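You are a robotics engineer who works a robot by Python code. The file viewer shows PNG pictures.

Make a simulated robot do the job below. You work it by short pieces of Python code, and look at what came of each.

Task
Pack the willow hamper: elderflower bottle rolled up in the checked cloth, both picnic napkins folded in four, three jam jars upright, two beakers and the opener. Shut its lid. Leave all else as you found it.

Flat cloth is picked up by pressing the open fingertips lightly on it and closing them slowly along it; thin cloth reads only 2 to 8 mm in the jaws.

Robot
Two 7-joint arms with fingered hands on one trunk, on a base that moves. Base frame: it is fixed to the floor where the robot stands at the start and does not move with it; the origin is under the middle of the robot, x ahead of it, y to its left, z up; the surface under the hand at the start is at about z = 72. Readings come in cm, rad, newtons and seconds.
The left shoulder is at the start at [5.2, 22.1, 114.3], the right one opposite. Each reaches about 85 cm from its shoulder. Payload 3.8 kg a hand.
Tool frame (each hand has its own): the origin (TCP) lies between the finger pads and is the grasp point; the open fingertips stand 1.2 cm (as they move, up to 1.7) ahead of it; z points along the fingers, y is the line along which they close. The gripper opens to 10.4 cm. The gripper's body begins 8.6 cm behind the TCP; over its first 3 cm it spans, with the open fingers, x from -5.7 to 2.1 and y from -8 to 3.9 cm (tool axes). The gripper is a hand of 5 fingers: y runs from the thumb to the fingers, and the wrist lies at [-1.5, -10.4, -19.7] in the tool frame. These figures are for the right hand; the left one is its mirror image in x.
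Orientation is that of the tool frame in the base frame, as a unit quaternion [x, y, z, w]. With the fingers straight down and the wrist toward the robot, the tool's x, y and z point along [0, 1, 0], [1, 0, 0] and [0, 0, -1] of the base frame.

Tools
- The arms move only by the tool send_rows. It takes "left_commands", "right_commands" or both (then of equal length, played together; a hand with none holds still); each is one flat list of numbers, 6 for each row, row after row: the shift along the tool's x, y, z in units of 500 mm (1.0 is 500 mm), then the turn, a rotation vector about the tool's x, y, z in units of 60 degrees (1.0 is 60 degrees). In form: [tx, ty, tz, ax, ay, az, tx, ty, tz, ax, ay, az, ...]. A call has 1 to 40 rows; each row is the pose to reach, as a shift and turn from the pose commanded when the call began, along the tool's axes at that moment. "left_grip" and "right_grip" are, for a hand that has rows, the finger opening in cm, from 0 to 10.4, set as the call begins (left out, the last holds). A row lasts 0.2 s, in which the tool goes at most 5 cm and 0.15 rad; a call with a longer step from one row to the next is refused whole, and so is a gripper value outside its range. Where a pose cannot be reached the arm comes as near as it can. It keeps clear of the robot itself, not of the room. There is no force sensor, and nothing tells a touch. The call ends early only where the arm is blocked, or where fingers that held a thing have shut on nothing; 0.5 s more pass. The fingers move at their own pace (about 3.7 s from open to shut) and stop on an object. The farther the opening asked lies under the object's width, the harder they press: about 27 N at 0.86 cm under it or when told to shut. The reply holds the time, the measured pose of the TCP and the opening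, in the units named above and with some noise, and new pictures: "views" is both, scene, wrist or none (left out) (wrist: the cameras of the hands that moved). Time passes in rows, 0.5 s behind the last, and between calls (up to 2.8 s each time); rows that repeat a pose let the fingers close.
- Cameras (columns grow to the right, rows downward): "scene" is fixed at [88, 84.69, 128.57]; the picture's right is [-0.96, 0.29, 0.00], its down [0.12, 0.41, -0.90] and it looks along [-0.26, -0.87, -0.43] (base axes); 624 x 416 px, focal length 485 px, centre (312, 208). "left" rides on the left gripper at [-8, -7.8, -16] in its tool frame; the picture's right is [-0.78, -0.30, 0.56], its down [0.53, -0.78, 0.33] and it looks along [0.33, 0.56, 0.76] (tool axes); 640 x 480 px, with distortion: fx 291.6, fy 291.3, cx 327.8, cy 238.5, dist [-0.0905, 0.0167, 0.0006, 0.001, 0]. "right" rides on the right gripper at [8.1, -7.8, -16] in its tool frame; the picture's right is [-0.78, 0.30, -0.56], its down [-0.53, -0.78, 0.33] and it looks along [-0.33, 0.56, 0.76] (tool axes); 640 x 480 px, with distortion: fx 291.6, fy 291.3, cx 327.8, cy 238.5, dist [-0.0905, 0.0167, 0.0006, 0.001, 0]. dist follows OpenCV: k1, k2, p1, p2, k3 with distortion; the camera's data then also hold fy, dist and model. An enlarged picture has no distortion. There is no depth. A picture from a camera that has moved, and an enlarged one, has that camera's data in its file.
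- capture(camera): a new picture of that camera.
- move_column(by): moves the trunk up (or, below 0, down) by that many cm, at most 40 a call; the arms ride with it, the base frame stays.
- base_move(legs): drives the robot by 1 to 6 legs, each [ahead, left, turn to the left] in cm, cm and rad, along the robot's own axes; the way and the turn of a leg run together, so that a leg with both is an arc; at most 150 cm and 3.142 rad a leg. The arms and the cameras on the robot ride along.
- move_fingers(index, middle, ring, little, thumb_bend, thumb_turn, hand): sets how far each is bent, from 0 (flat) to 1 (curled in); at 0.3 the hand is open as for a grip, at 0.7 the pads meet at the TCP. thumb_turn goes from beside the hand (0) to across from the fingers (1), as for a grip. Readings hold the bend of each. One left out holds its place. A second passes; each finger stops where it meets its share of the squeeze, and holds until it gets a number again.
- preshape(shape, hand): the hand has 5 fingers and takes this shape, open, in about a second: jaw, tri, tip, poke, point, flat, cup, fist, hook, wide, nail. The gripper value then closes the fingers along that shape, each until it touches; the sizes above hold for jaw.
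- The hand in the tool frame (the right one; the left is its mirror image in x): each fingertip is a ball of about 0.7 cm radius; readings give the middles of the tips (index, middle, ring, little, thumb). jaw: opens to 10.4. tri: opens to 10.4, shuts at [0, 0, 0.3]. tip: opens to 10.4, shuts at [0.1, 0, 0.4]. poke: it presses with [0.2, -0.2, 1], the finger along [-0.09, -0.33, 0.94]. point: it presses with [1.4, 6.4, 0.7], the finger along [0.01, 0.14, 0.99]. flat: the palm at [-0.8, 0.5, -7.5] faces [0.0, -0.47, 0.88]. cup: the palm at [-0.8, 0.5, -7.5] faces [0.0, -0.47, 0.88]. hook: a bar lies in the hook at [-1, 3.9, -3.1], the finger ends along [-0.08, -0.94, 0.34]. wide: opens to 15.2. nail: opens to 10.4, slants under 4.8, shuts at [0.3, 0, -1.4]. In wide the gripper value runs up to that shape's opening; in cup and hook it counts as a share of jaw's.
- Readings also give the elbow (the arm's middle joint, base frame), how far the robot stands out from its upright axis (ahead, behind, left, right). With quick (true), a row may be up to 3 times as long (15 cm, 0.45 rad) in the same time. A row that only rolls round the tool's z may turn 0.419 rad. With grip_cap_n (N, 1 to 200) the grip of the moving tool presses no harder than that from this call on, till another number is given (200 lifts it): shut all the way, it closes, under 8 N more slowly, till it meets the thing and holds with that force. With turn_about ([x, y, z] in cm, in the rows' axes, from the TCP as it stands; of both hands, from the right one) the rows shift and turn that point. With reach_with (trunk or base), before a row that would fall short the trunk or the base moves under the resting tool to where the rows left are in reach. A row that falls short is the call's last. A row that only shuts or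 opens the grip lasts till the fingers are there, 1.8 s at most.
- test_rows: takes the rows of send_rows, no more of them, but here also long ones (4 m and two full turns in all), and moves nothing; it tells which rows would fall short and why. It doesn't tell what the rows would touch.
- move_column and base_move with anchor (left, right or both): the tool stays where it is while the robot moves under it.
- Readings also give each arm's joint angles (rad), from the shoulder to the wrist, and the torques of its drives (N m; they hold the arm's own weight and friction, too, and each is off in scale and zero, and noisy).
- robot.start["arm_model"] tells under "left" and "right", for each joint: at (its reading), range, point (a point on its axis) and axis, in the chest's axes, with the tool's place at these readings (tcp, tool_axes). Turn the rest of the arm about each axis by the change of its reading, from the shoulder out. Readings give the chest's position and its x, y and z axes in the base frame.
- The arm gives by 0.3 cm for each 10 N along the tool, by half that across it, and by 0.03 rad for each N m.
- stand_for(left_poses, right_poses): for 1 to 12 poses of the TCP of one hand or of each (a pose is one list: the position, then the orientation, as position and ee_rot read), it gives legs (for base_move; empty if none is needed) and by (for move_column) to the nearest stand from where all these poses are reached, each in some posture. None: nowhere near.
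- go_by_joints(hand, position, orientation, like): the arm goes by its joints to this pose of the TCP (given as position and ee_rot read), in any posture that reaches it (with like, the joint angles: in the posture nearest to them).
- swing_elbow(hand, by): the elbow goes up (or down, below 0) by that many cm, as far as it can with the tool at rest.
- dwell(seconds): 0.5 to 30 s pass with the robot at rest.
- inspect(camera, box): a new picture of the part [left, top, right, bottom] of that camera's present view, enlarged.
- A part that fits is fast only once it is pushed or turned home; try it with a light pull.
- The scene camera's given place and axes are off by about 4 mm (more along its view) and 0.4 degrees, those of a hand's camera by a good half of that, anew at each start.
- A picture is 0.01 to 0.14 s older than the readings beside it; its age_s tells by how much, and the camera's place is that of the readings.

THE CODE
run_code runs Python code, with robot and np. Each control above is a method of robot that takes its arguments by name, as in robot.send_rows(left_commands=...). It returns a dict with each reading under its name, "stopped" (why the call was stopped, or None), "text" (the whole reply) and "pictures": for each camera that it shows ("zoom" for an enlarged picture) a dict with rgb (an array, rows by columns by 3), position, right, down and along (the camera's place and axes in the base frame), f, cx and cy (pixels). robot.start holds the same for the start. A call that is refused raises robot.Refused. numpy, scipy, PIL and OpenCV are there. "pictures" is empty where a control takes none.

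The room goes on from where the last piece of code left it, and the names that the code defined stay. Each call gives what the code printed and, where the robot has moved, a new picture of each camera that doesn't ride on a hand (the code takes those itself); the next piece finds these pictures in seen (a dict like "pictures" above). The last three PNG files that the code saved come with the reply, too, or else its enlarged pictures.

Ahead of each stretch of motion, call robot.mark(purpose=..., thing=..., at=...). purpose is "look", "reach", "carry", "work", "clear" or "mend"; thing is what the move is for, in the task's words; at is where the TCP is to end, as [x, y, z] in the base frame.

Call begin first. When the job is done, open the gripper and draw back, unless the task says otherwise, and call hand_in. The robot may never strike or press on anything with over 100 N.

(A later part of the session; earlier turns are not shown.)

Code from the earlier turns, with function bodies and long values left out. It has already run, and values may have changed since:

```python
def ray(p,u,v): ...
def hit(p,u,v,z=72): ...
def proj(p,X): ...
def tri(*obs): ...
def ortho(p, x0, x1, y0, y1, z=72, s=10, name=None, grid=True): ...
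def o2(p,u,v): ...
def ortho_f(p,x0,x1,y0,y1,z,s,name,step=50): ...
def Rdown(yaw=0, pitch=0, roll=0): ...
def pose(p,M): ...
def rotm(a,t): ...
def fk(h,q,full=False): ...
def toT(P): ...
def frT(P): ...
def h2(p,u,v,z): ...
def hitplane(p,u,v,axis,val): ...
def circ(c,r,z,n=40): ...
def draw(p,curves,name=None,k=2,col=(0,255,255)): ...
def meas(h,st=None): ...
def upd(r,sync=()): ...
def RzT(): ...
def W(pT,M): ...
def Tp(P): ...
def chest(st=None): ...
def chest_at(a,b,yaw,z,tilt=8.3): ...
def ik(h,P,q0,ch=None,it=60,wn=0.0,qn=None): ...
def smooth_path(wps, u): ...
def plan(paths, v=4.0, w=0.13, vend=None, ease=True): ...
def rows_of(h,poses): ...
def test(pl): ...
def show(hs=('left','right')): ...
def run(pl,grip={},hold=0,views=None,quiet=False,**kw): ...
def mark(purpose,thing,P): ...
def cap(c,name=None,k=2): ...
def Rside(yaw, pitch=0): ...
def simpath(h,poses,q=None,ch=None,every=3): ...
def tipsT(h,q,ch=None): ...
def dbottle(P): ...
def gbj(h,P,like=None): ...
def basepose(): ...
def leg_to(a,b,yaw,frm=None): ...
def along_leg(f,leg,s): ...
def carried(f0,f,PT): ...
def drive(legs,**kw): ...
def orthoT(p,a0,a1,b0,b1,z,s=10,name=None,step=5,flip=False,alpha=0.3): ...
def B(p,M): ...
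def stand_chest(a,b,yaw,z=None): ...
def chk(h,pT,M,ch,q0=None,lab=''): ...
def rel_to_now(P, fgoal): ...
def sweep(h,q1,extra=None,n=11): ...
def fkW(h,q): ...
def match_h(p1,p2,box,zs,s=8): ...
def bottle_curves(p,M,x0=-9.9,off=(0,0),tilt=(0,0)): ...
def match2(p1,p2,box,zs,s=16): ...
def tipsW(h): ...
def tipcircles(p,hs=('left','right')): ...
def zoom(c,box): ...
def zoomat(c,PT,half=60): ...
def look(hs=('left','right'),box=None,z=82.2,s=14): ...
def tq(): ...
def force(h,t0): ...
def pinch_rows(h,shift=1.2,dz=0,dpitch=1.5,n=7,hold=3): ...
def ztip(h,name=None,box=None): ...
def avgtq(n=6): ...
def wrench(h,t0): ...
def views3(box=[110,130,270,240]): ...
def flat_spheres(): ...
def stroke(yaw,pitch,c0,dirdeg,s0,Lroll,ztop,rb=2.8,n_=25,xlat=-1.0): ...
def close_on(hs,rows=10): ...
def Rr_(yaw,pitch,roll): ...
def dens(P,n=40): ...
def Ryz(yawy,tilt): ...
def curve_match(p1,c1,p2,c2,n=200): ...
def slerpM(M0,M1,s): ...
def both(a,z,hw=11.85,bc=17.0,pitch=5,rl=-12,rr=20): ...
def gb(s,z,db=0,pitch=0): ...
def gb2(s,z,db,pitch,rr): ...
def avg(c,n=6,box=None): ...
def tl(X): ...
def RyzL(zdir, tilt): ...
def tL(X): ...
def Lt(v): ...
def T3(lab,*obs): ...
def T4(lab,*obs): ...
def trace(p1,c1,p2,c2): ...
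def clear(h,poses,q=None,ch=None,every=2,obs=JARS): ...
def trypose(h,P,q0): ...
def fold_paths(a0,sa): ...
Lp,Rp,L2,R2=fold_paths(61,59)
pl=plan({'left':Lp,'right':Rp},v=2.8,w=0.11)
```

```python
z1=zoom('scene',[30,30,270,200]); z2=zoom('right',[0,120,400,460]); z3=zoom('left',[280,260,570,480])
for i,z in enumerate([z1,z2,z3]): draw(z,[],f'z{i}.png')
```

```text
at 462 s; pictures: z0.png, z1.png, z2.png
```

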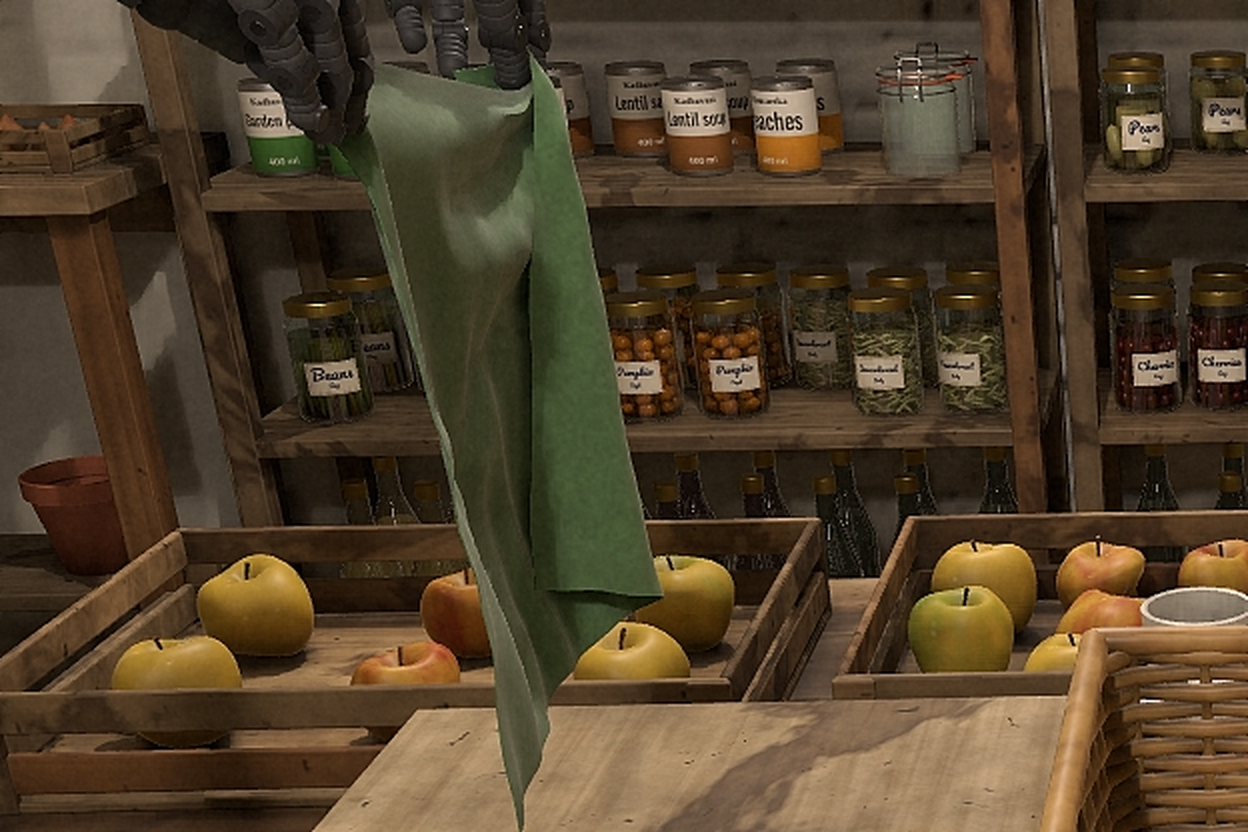

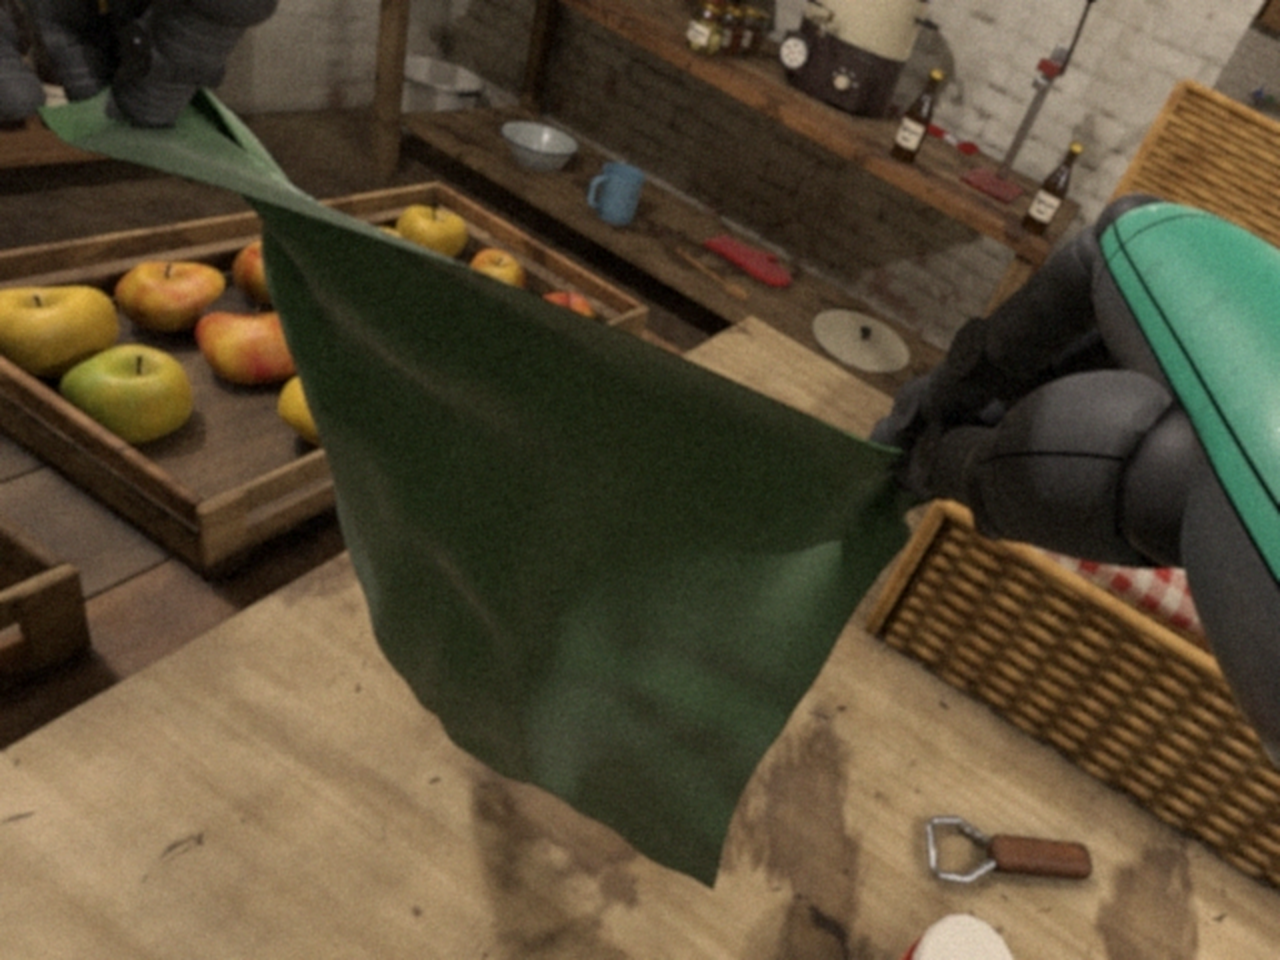

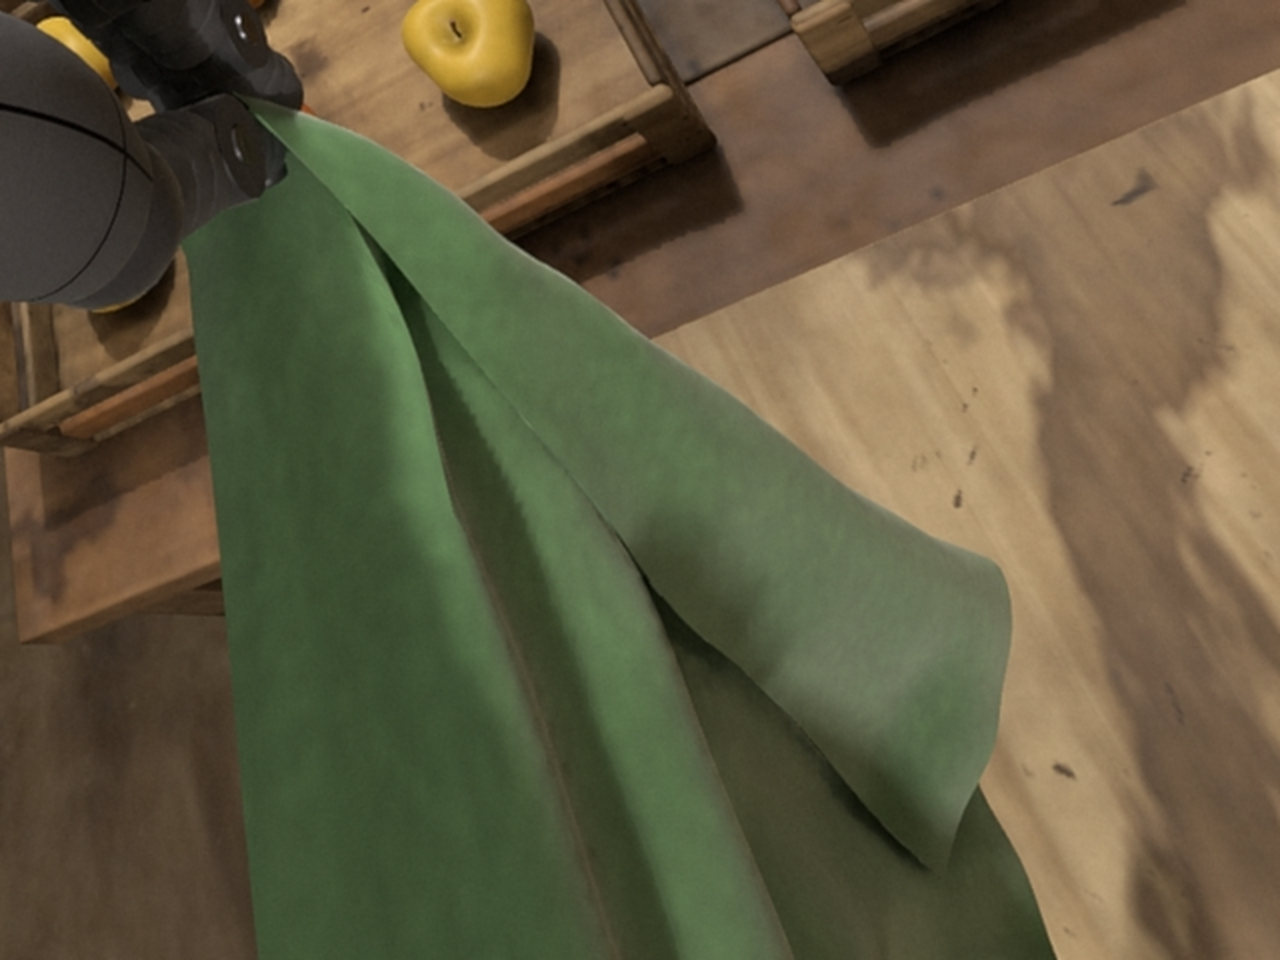

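```python
T4('Y',o2(z1,538,588),o2(z3,935,870))
print('flap bottom');trace(z3,[(935,870),(975,790),(1000,720),(1012,620),(995,562)],z1,[(538,588),(600,592),(662,597),(630,615),(590,645),(560,690),(545,705)])
print('bottom edge');trace(z2,[(714,885),(640,842),(560,800),(500,772),(455,742),(420,700),(378,640),(365,590)],z1,[(520,832),(535,770),(550,730),(548,700),(565,675),(590,645),(630,615),(662,597)])
T4('X',o2(z1,452,73),o2(z2,42,110))
print('XY edge');trace(z3,[(300,160),(420,295),(520,415),(620,540),(700,635),(800,725)],z1,[(532,60),(532,200),(527,300),(530,450),(538,588)])
print('fold sil');trace(z3,[(380,148),(500,235),(650,340),(800,452),(900,520),(995,562)],z1,[(532,58),(565,110),(585,200),(610,340),(635,480),(662,597)])
print('ZW edge');trace(z2,[(900,540),(840,630),(770,745),(730,820),(714,885)],z1,[(345,150),(375,210),(410,340),(445,450),(480,600),(500,720),(520,832)])
```

```text
Y [58.4 14.5 93.9] [0.11, 0.11]
flap bottom
(935, 870) [58.3 14.4 93.9] 0.01 b range 14.5 14.4
(975, 790) [56.8 13.3 93.4] 0.0 b range 13.4 13.5
(1000, 720) [55.5 12.3 92.9] 0.0 b range 12.3 12.3
(1012, 620) [54.2 10.6 92.1] 0.0 b range 10.6 10.6
(995, 562) [54.1  9.4 91.7] 0.21 b range 9.4 9.4
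bottom edge
(714, 885) [56.1 29.8 88.6] 0.0 b range 29.8 29.7
(640, 842) [56.6 25.8 89. ] 0.0 b range 25.8 25.8
(560, 800) [57.1 21.6 89.2] 0.0 b range 21.6 21.6
(500, 772) [57.7 18.6 89.4] 0.0 b range 18.6 18.6
(455, 742) [57.8 16.2 89.8] 0.0 b range 16.2 16.1
(420, 700) [57.4 13.6 90.2] 0.01 b range 13.6 13.6
(378, 640) [56.5  9.9 90.5] 0.0 b range 9.9 9.9
(365, 590) [55.2  7.4 90.8] 0.01 b range 7.4 7.3
X [ 62.1   3.  114.9] [0.13, 0.13]
XY edge
(300, 160) [ 58.9   2.2 113.4] 0.0 b range 2.7 1.7
(420, 295) [ 59.    4.  109.8] 0.0 b range 4.4 3.3
(520, 415) [ 59.5   5.5 105.5] 0.0 b range 6.0 5.1
(620, 540) [ 59.2   7.9 103.4] 0.0 b range 8.1 7.7
(700, 635) [ 59.    9.7 101.4] 0.0 b range 9.8 9.5
(800, 725) [59.1 11.4 96.3] 0.0 b range 11.4 11.4
fold sil
(380, 148) [ 57.3   2.9 113.5] 0.0 b range 3.0 2.7
(500, 235) [ 56.7   4.1 111. ] 0.01 b range 4.4 3.8
(650, 340) [ 56.1   5.4 106.2] 0.0 b range 5.6 5.1
(800, 452) [ 55.5   7.1 100.5] 0.0 b range 7.3 6.9
(900, 520) [54.9  8.3 95.7] 0.0 b range 8.4 8.2
(995, 562) [54.1  9.4 91.8] 0.21 b range 9.5 9.4
ZW edge
(900, 540) [ 57.5  29.5 113.5] 0.0 b range 29.5 29.5
(840, 630) [ 57.1  29.2 108.5] 0.01 b range 29.2 29.2
(770, 745) [ 56.4  29.  100.1] 0.0 b range 28.9 29.0
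(730, 820) [56.4 29.  94.2] 0.01 b range 29.0 29.0
(714, 885) [56.1 29.8 88.6] 0.01 b range 29.7 29.8
at 462 s; pictures: none, as the robot has not moved
```

```python
for (lz,ly,lp,lr),(rb,rz,ry,rp,rr) in [((110,300,12,8),(21,129,205,35,-5)),((110,310,10,5),(21,129,205,35,0)),((110,320,0,5),(21,129,200,40,0))]:
    Lp=[W([59,2.3,112.5],Rdown((270+ly)/2,(8+lp)/2,lr/2)),W([59,2.3,lz],Rdown(ly,lp,lr))]
    Rp=[W([59,26.6,123.2],Rdown((192+ry)/2,(30+rp)/2,(18+rr)/2)),W([59,rb,rz],Rdown(ry,rp,rr))]
    pl=plan({'left':Lp,'right':Rp},v=3,w=0.11)
    test(pl);simpath('left',pl['left'],every=50);clear('right',pl['right'],every=50)
    print([round(float(np.linalg.norm(a[0]-b[0])),1) for a,b in zip(pl['left'],pl['right'])])
```

```text
7 rows: left hand would fall short: row 7 (row 7: joint 3, 6 at its end (1 is at the shoulder); short by 0.2 cm and 0.052 rad; the last pose is in reach with the trunk moved by 5.0 cm; with reach_with the robot looks for a place from which the rows are in reach)
0 [ 2.56  0.34 -2.22  1.47  1.74 -1.91  2.11] 0.0 0.00 elb [ 88.31  -1.03 134.94] wr [ 59.9   15.5  133.14]
6 [ 2.44  0.04 -2.57  1.1   2.17 -2.01  2.29] 0.5 0.03 elb [ 83.17   6.01 132.36] wr [ 51.68  14.   127.02]
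0 [ 1.53  0.81 -0.88  2.36  0.77 -1.53  1.31] e0.0 elb [ 71.7  68.5 112.8] wr [ 75.3  39.8 128.7] cam [ 75.   29.2 129.3] quince 34.7 red 36.3 blue 31.2
6 [ 1.95  0.38 -1.02  1.94  0.76 -1.73  1.04] e0.0 elb [ 69.   56.6 122.9] wr [ 77.1  29.2 139.2] cam [ 76.7  18.8 137. ] quince 37.1 red 38.0 blue 35.7
[26.7, 26.6, 26.5, 26.6, 26.6, 26.6, 26.7]
9 rows: left hand would fall short: row 8, 9 (row 8: joint 3, 6 at its end (1 is at the shoulder); short by 0.4 cm and 0.105 rad; the last pose is in reach with the trunk moved by 10.0 cm; with reach_with the robot looks for a place from which the rows are in reach)
0 [ 2.57  0.35 -2.22  1.47  1.74 -1.9   2.11] 0.0 0.00 elb [ 88.44  -1.14 134.99] wr [ 60.05  15.45 133.3 ]
7 [ 2.44  0.07 -2.57  1.1   2.23 -2.01  2.43] 0.8 0.04 elb [ 83.43   5.38 132.53] wr [ 51.75  12.89 127.66]
8 [ 2.44  0.07 -2.57  1.1   2.24 -2.01  2.46] 1.0 0.05 elb [ 83.39   5.19 132.43] wr [ 51.71  12.62 127.41]
0 [ 1.52  0.82 -0.88  2.36  0.76 -1.52  1.32] e0.0 elb [ 71.8  68.7 112.6] wr [ 75.3  40.  128.4] cam [ 74.9  29.4 129.1] quince 34.6 red 36.3 blue 31.3
8 [ 1.91  0.42 -0.98  1.97  0.78 -1.67  1.06] e0.0 elb [ 68.8  57.7 121.8] wr [ 76.4  30.8 139.2] cam [ 76.5  20.2 137.6] quince 36.5 red 37.4 blue 34.8
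[26.7, 26.7, 26.6, 26.5, 26.6, 26.6, 26.6, 26.6, 26.7]
10 rows: every row is in reach
0 [ 2.57  0.35 -2.22  1.47  1.74 -1.91  2.11] 0.0 0.00 elb [ 88.44  -1.18 134.97] wr [ 60.    15.33 133.41]
9 [ 2.43  0.12 -2.57  1.02  2.38 -2.01  2.58] 0.2 0.01 elb [ 83.65   3.67 132.23] wr [ 51.23   8.85 129.7 ]
0 [ 1.52  0.82 -0.88  2.37  0.76 -1.52  1.32] e0.0 elb [ 71.8  68.7 112.6] wr [ 75.3  40.  128.3] cam [ 74.9  29.4 129.1] quince 34.5 red 36.3 blue 31.2
9 [ 1.92  0.4  -1.04  2.01  0.65 -1.72  1.14] e0.0 elb [ 68.8  57.1 121.9] wr [ 77.9  29.5 137.4] cam [ 77.   18.9 136.2] quince 36.4 red 37.3 blue 34.9
[26.7, 26.7, 26.6, 26.5, 26.6, 26.6, 26.6, 26.6, 26.6, 26.7]
at 467 s; pictures: scene
```

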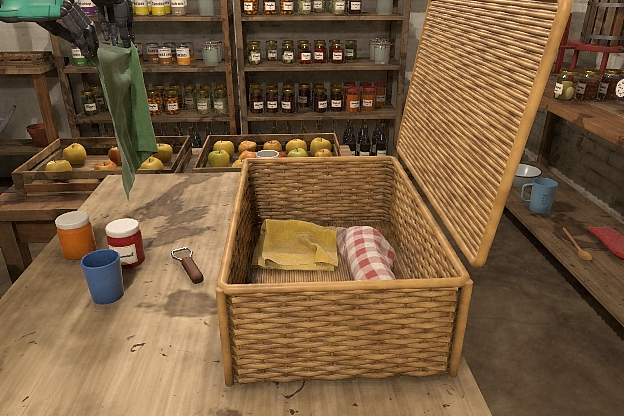

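```python
Lp=[W([59.5,2.3,113],Rdown(292,5,2)),W([60,2.3,110.5],Rdown(314,1,3))]
Rp=[W([59.5,26.6,123.6],Rdown(197,34,9)),W([60,21,129.3],Rdown(202,38,0))]
pl=plan({'left':Lp,'right':Rp},v=3,w=0.11);test(pl)
mark('work','picnic napkin (let the flap fall open)',frT([60,21,129.3]))
run(pl,hold=3)
p=cap('scene','s.png'); pr=cap('right','r.png'); pL=cap('left','l.png')
```

```text
9 rows: every row is in reach
left T [ 59.93   2.44 110.72] err [-0.07  0.14  0.22] 0.004 grip 0.0 bend [0.7, 0.7, 0.72, 0.72, 0.72, 1.0] q [ 2.47  0.18 -2.47  1.12  2.26 -2.02  2.57] elb [ 84.71   2.58 132.9 ]
right T [ 59.88  20.97 128.99] err [-0.12 -0.03 -0.31] 0.006 grip 0.0 bend [0.68, 0.68, 0.72, 0.72, 0.7, 1.0] q [ 1.93  0.41 -1.02  2.01  0.72 -1.72  1.12] elb [ 68.86  57.36 122.2 ]
at 478 s; pictures: scene, s.png, r.png, l.png
```

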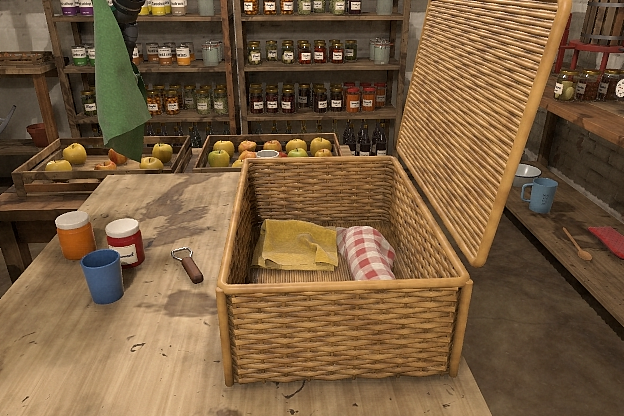

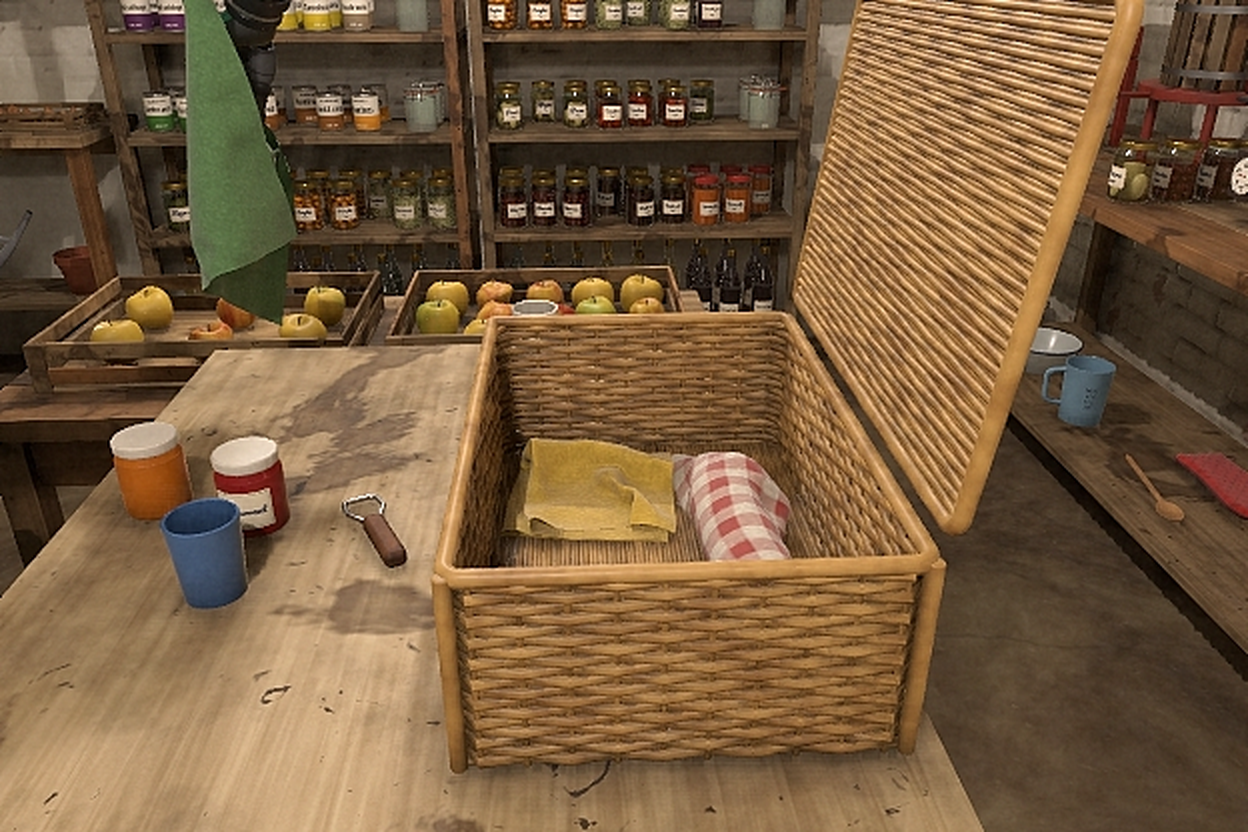

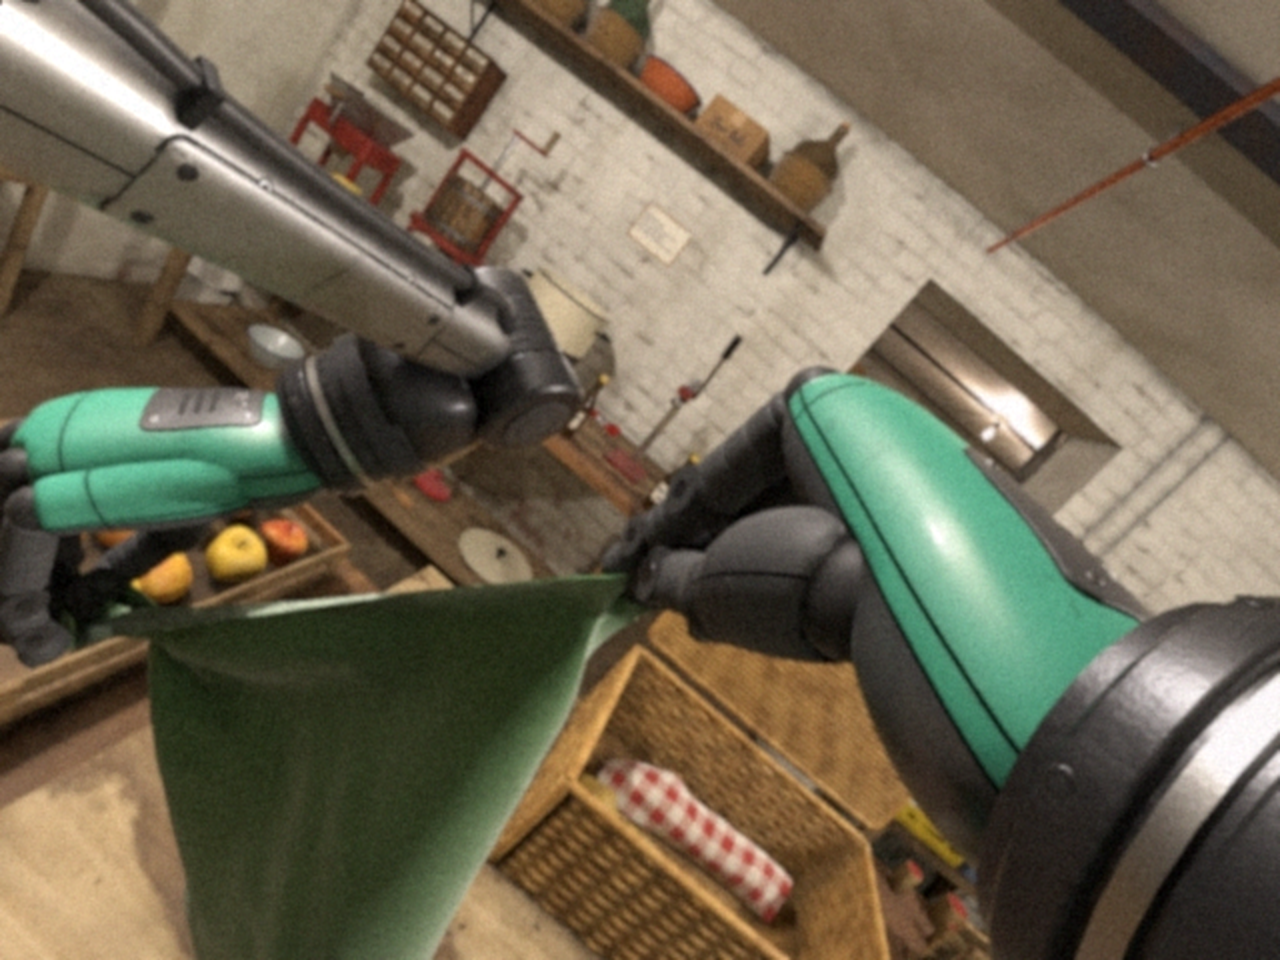

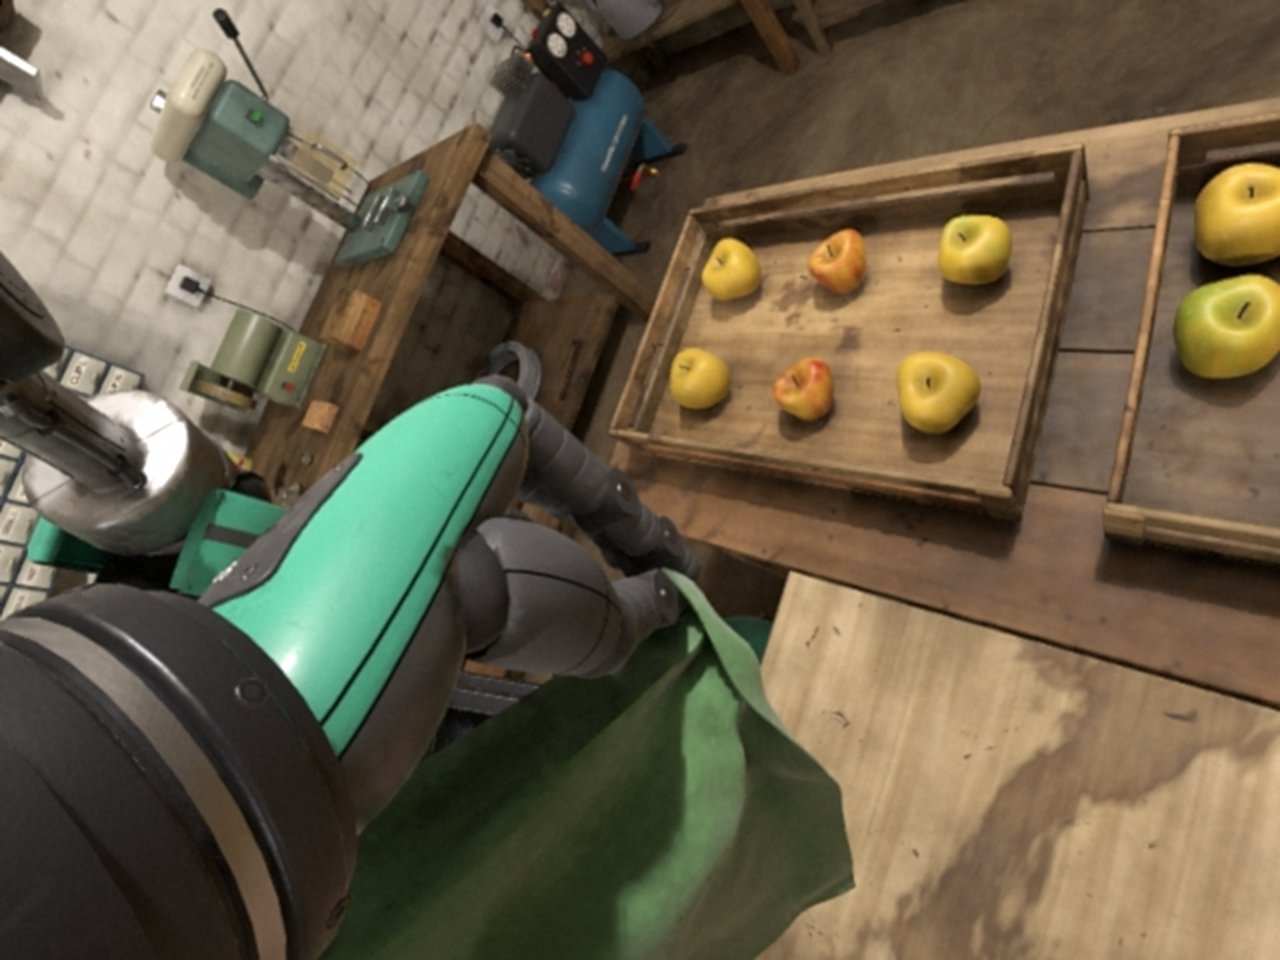

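```python
Lp=[W([61,1.3,111],Rdown(314,1,3)),W([62,0.3,111.5],Rdown(314,1,3))]
Rp=[W([61,25.3,122.5],Rdown(196,32,5)),W([62,27.2,113.3],Rdown(188,24,10))]
pl=plan({'left':Lp,'right':Rp},v=2.5,w=0.11);test(pl)
print([round(float(np.linalg.norm(a[0]-b[0])),1) for a,b in zip(pl['left'],pl['right'])])
mark('carry','picnic napkin',frT([62,27.2,113.3]))
run(pl,hold=3)
p=cap('scene','s.png'); pr=cap('right','r.png'); pL=cap('left','l.png')
```

```text
9 rows: every row is in reach
[26.5, 26.6, 26.7, 26.6, 26.6, 26.6, 26.7, 26.9, 27.0]
left T [ 61.92   0.34 111.5 ] err [-0.08  0.04  0.  ] 0.003 grip 0.0 bend [0.7, 0.69, 0.72, 0.72, 0.72, 1.0] q [ 2.53  0.26 -2.48  1.23  2.24 -2.01  2.57] elb [ 86.6    0.54 134.11]
right T [ 61.87  27.27 113.29] err [-0.13  0.07 -0.01] 0.005 grip 0.0 bend [0.68, 0.67, 0.72, 0.72, 0.7, 1.0] q [ 1.6   0.63 -1.04  2.36  0.71 -1.83  1.45] elb [ 69.36  63.39 113.4 ]
at 490 s; pictures: scene, s.png, r.png, l.png
```

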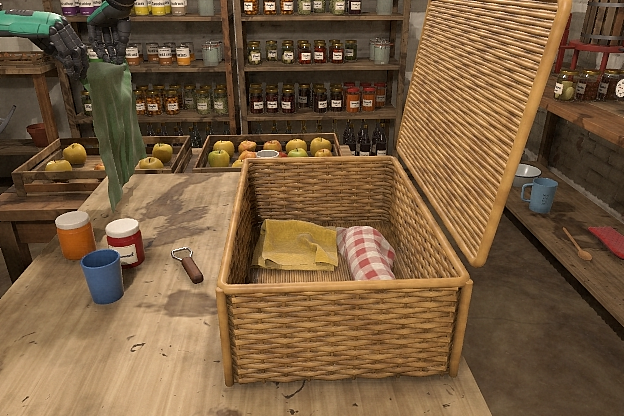

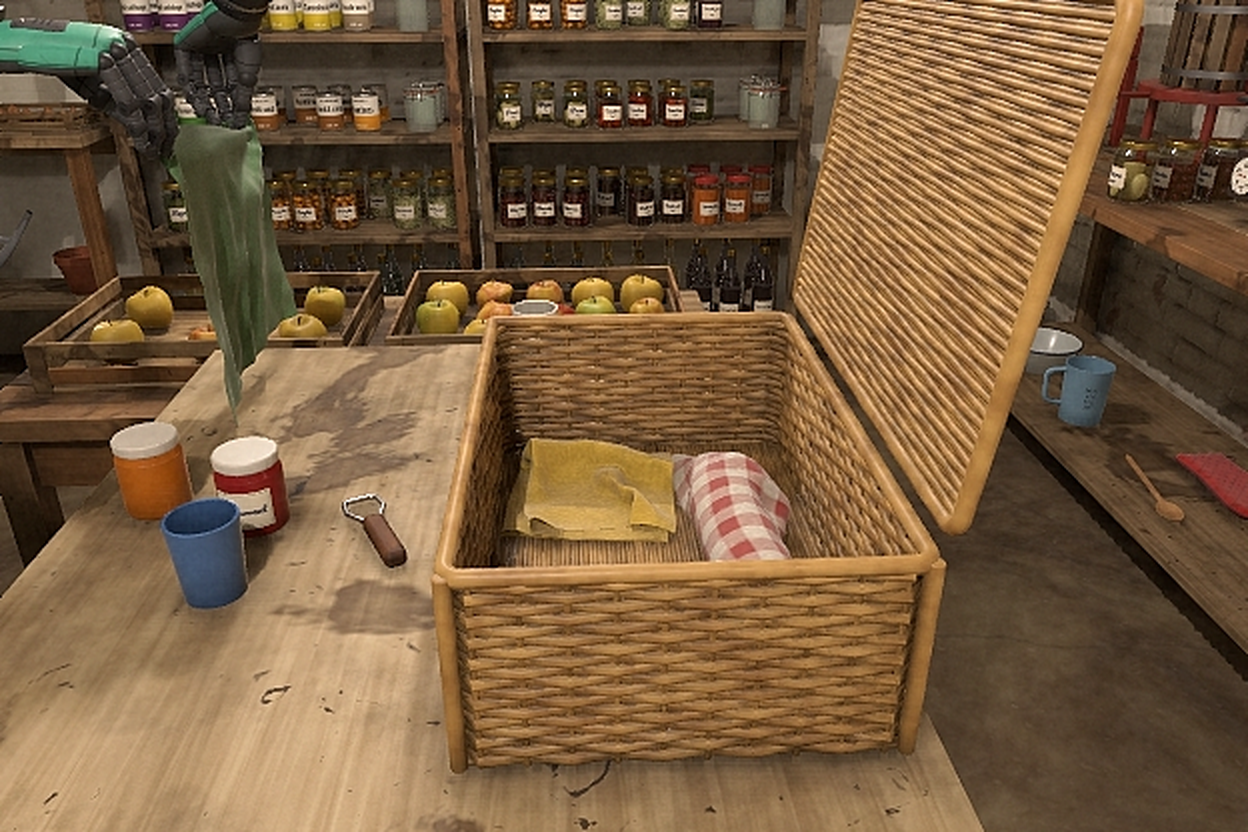

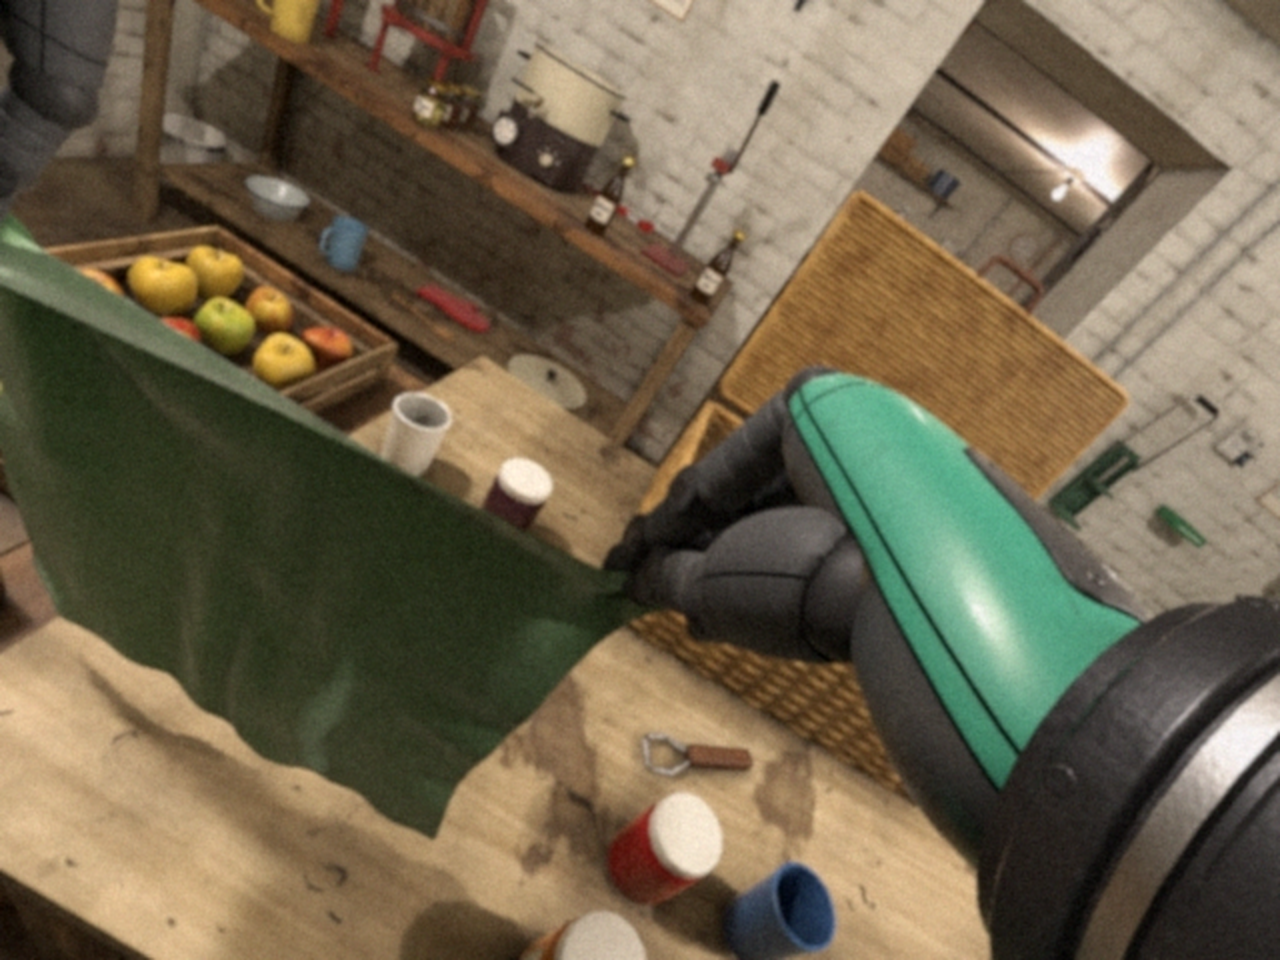

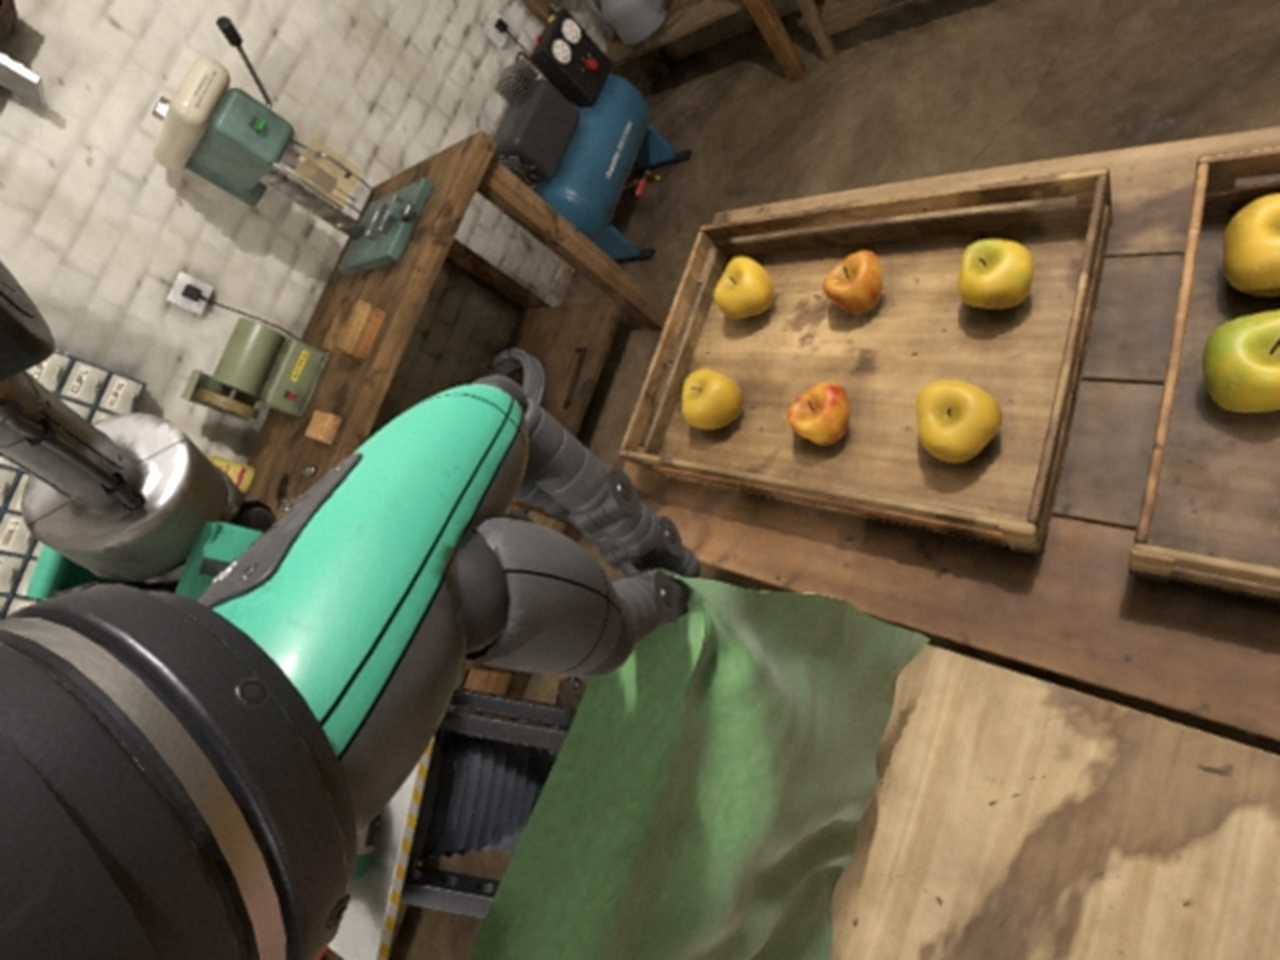

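```python
T4('Y s+l',o2(p,297,312),o2(pL,930,638));T4('Y r+l',o2(pr,60,613),o2(pL,930,638));T4('Y s+r',o2(pr,60,613),o2(p,297,312))
T4('W',o2(p,234,418),o2(pr,435,837))
trace(pL,[(930,638),(900,675),(885,735),(875,800),(850,860),(833,920)],pr,[(60,613),(100,640),(170,675),(190,700),(235,725),(250,750),(310,770),(360,795),(400,820),(435,837)])
```

```text
Y s+l [59.6 -1.3 87.1] [0.01, 0.01]
Y r+l [60.3 -1.1 83. ] [0.45, 0.45]
Y s+r [60.3  0.6 86.9] [1.38, 1.38]
W [60.  27.2 85.3] [0.36, 0.36]
(930, 638) [60.3 -1.1 83. ] 0.45 b range -1.1 -1.1
(900, 675) [61.2  1.5 85.8] 0.02 b range 1.4 1.6
(885, 735) [61.   5.4 85.9] 0.0 b range 5.4 5.5
(875, 800) [60.8  9.7 85. ] 0.01 b range 9.6 9.8
(850, 860) [61.1 13.7 85.6] 0.0 b range 13.5 13.8
(833, 920) [61.  17.6 85.4] 0.0 b range 17.5 17.7
at 490 s; pictures: none, as the robot has not moved
```

```python
Lp=[W([61.8,1.1,107],Rdown(313,0,2)),W([58.5,2.1,105],Rdown(310,-3,0)),W([53,2.7,101.8],Rdown(304,-7,-3)),W([47,2.7,97],Rdown(297,-11,-7)),W([43.3,2.7,92.3],Rdown(292,-13,-10))]
Rp=[W([61.8,28,110.2],Rdown(187,21,9)),W([58.5,29,108.2],Rdown(186,17,8)),W([53,29.5,105],Rdown(184,11,6)),W([46.5,29.5,100],Rdown(182,5,5)),W([42,29.5,95],Rdown(182,0,5))]
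pl=plan({'left':Lp,'right':Rp},v=2.0,w=0.1);test(pl)
simpath('left',pl['left'],every=4);clear('right',pl['right'],every=4)
print([round(float(np.linalg.norm(a[0]-b[0])),1) for a,b in zip(pl['left'],pl['right'])])
```

```text
17 rows: every row is in reach
0 [ 2.53  0.26 -2.48  1.25  2.23 -1.99  2.59] 0.0 0.00 elb [ 86.58   0.4  134.02] wr [ 54.85   8.44 130.47]
4 [ 2.44  0.23 -2.47  1.27  2.2  -1.82  2.63] 0.0 0.00 elb [ 84.68   0.86 132.14] wr [ 53.82  10.18 125.42]
8 [ 2.28  0.15 -2.45  1.06  2.12 -1.68  2.51] 0.0 0.00 elb [ 81.55   2.72 128.54] wr [ 50.26  10.71 122.12]
12 [ 2.11  0.08 -2.45  0.85  2.05 -1.54  2.39] 0.0 0.00 elb [ 79.11   4.34 124.06] wr [ 47.35  10.28 117.74]
16 [ 1.96  0.02 -2.46  0.66  2.02 -1.43  2.3 ] 0.0 0.00 elb [ 77.69   5.9  119.7 ] wr [ 45.65   9.97 113.32]
0 [ 1.59  0.63 -1.05  2.36  0.7  -1.84  1.45] e0.0 elb [ 69.3  63.3 113.3] wr [ 78.4  34.4 126.3] cam [ 76.6  24.  125.5] quince 31.7 red 33.2 blue 28.5
4 [ 1.52  0.7  -1.08  2.29  0.72 -1.77  1.42] e0.0 elb [ 70.2  65.2 111.4] wr [ 74.1  34.9 123.7] cam [ 72.   24.5 122.3] quince 30.3 red 32.3 blue 28.1
8 [ 1.49  0.67 -1.12  2.04  0.74 -1.65  1.3 ] e0.0 elb [ 70.1  64.6 110.5] wr [ 65.8  33.9 121.8] cam [ 63.3  23.8 119.6] quince 28.1 red 29.6 blue 26.8
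12 [ 1.45  0.61 -1.16  1.76  0.74 -1.53  1.2 ] e0.0 elb [ 69.6  62.7 109.3] wr [ 58.1  33.1 118.3] cam [ 55.5  23.1 115.6] quince 25.3 red 26.0 blue 24.3
16 [ 1.42  0.53 -1.18  1.51  0.77 -1.4   1.09] e0.0 elb [ 69.2  60.6 108.2] wr [ 52.3  33.1 114.5] cam [ 50.   23.1 111.6] quince 22.8 red 22.7 blue 21.9
[27.0, 27.0, 27.1, 27.1, 27.1, 27.1, 27.0, 27.0, 27.0, 27.0, 27.0, 27.0, 27.0, 27.0, 27.0, 27.0, 27.0]
at 494 s; pictures: scene
```

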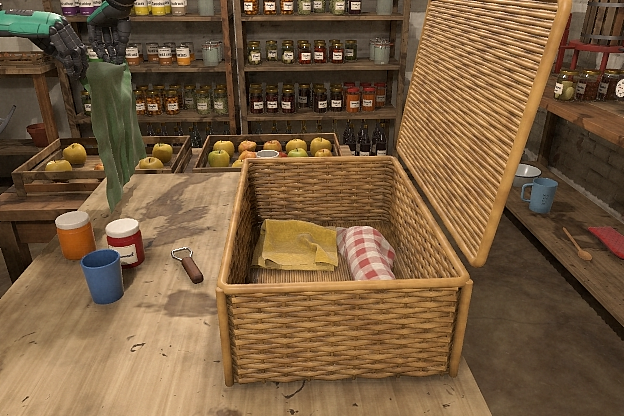

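```python
mark('work','picnic napkin (first fold)',frT([42,29.5,95]))
run(pl)
p=cap('scene','s.png'); pr=cap('right','r.png'); pL=cap('left','l.png')
```

```text
left T [43.23  2.7  92.21] err [-0.07  0.   -0.09] 0.009 grip 0.0 bend [0.7, 0.69, 0.72, 0.72, 0.72, 1.0] q [ 1.86  0.09 -2.1   0.63  1.66 -1.55  2.32] elb [ 77.63   4.48 117.48]
right T [41.96 29.46 94.97] err [-0.04 -0.04 -0.03] 0.008 grip 0.0 bend [0.67, 0.69, 0.72, 0.72, 0.7, 1.0] q [ 1.43  0.54 -1.19  1.52  0.78 -1.39  1.1 ] elb [ 69.23  60.81 108.41]
at 503 s; pictures: scene, s.png, r.png, l.png
```

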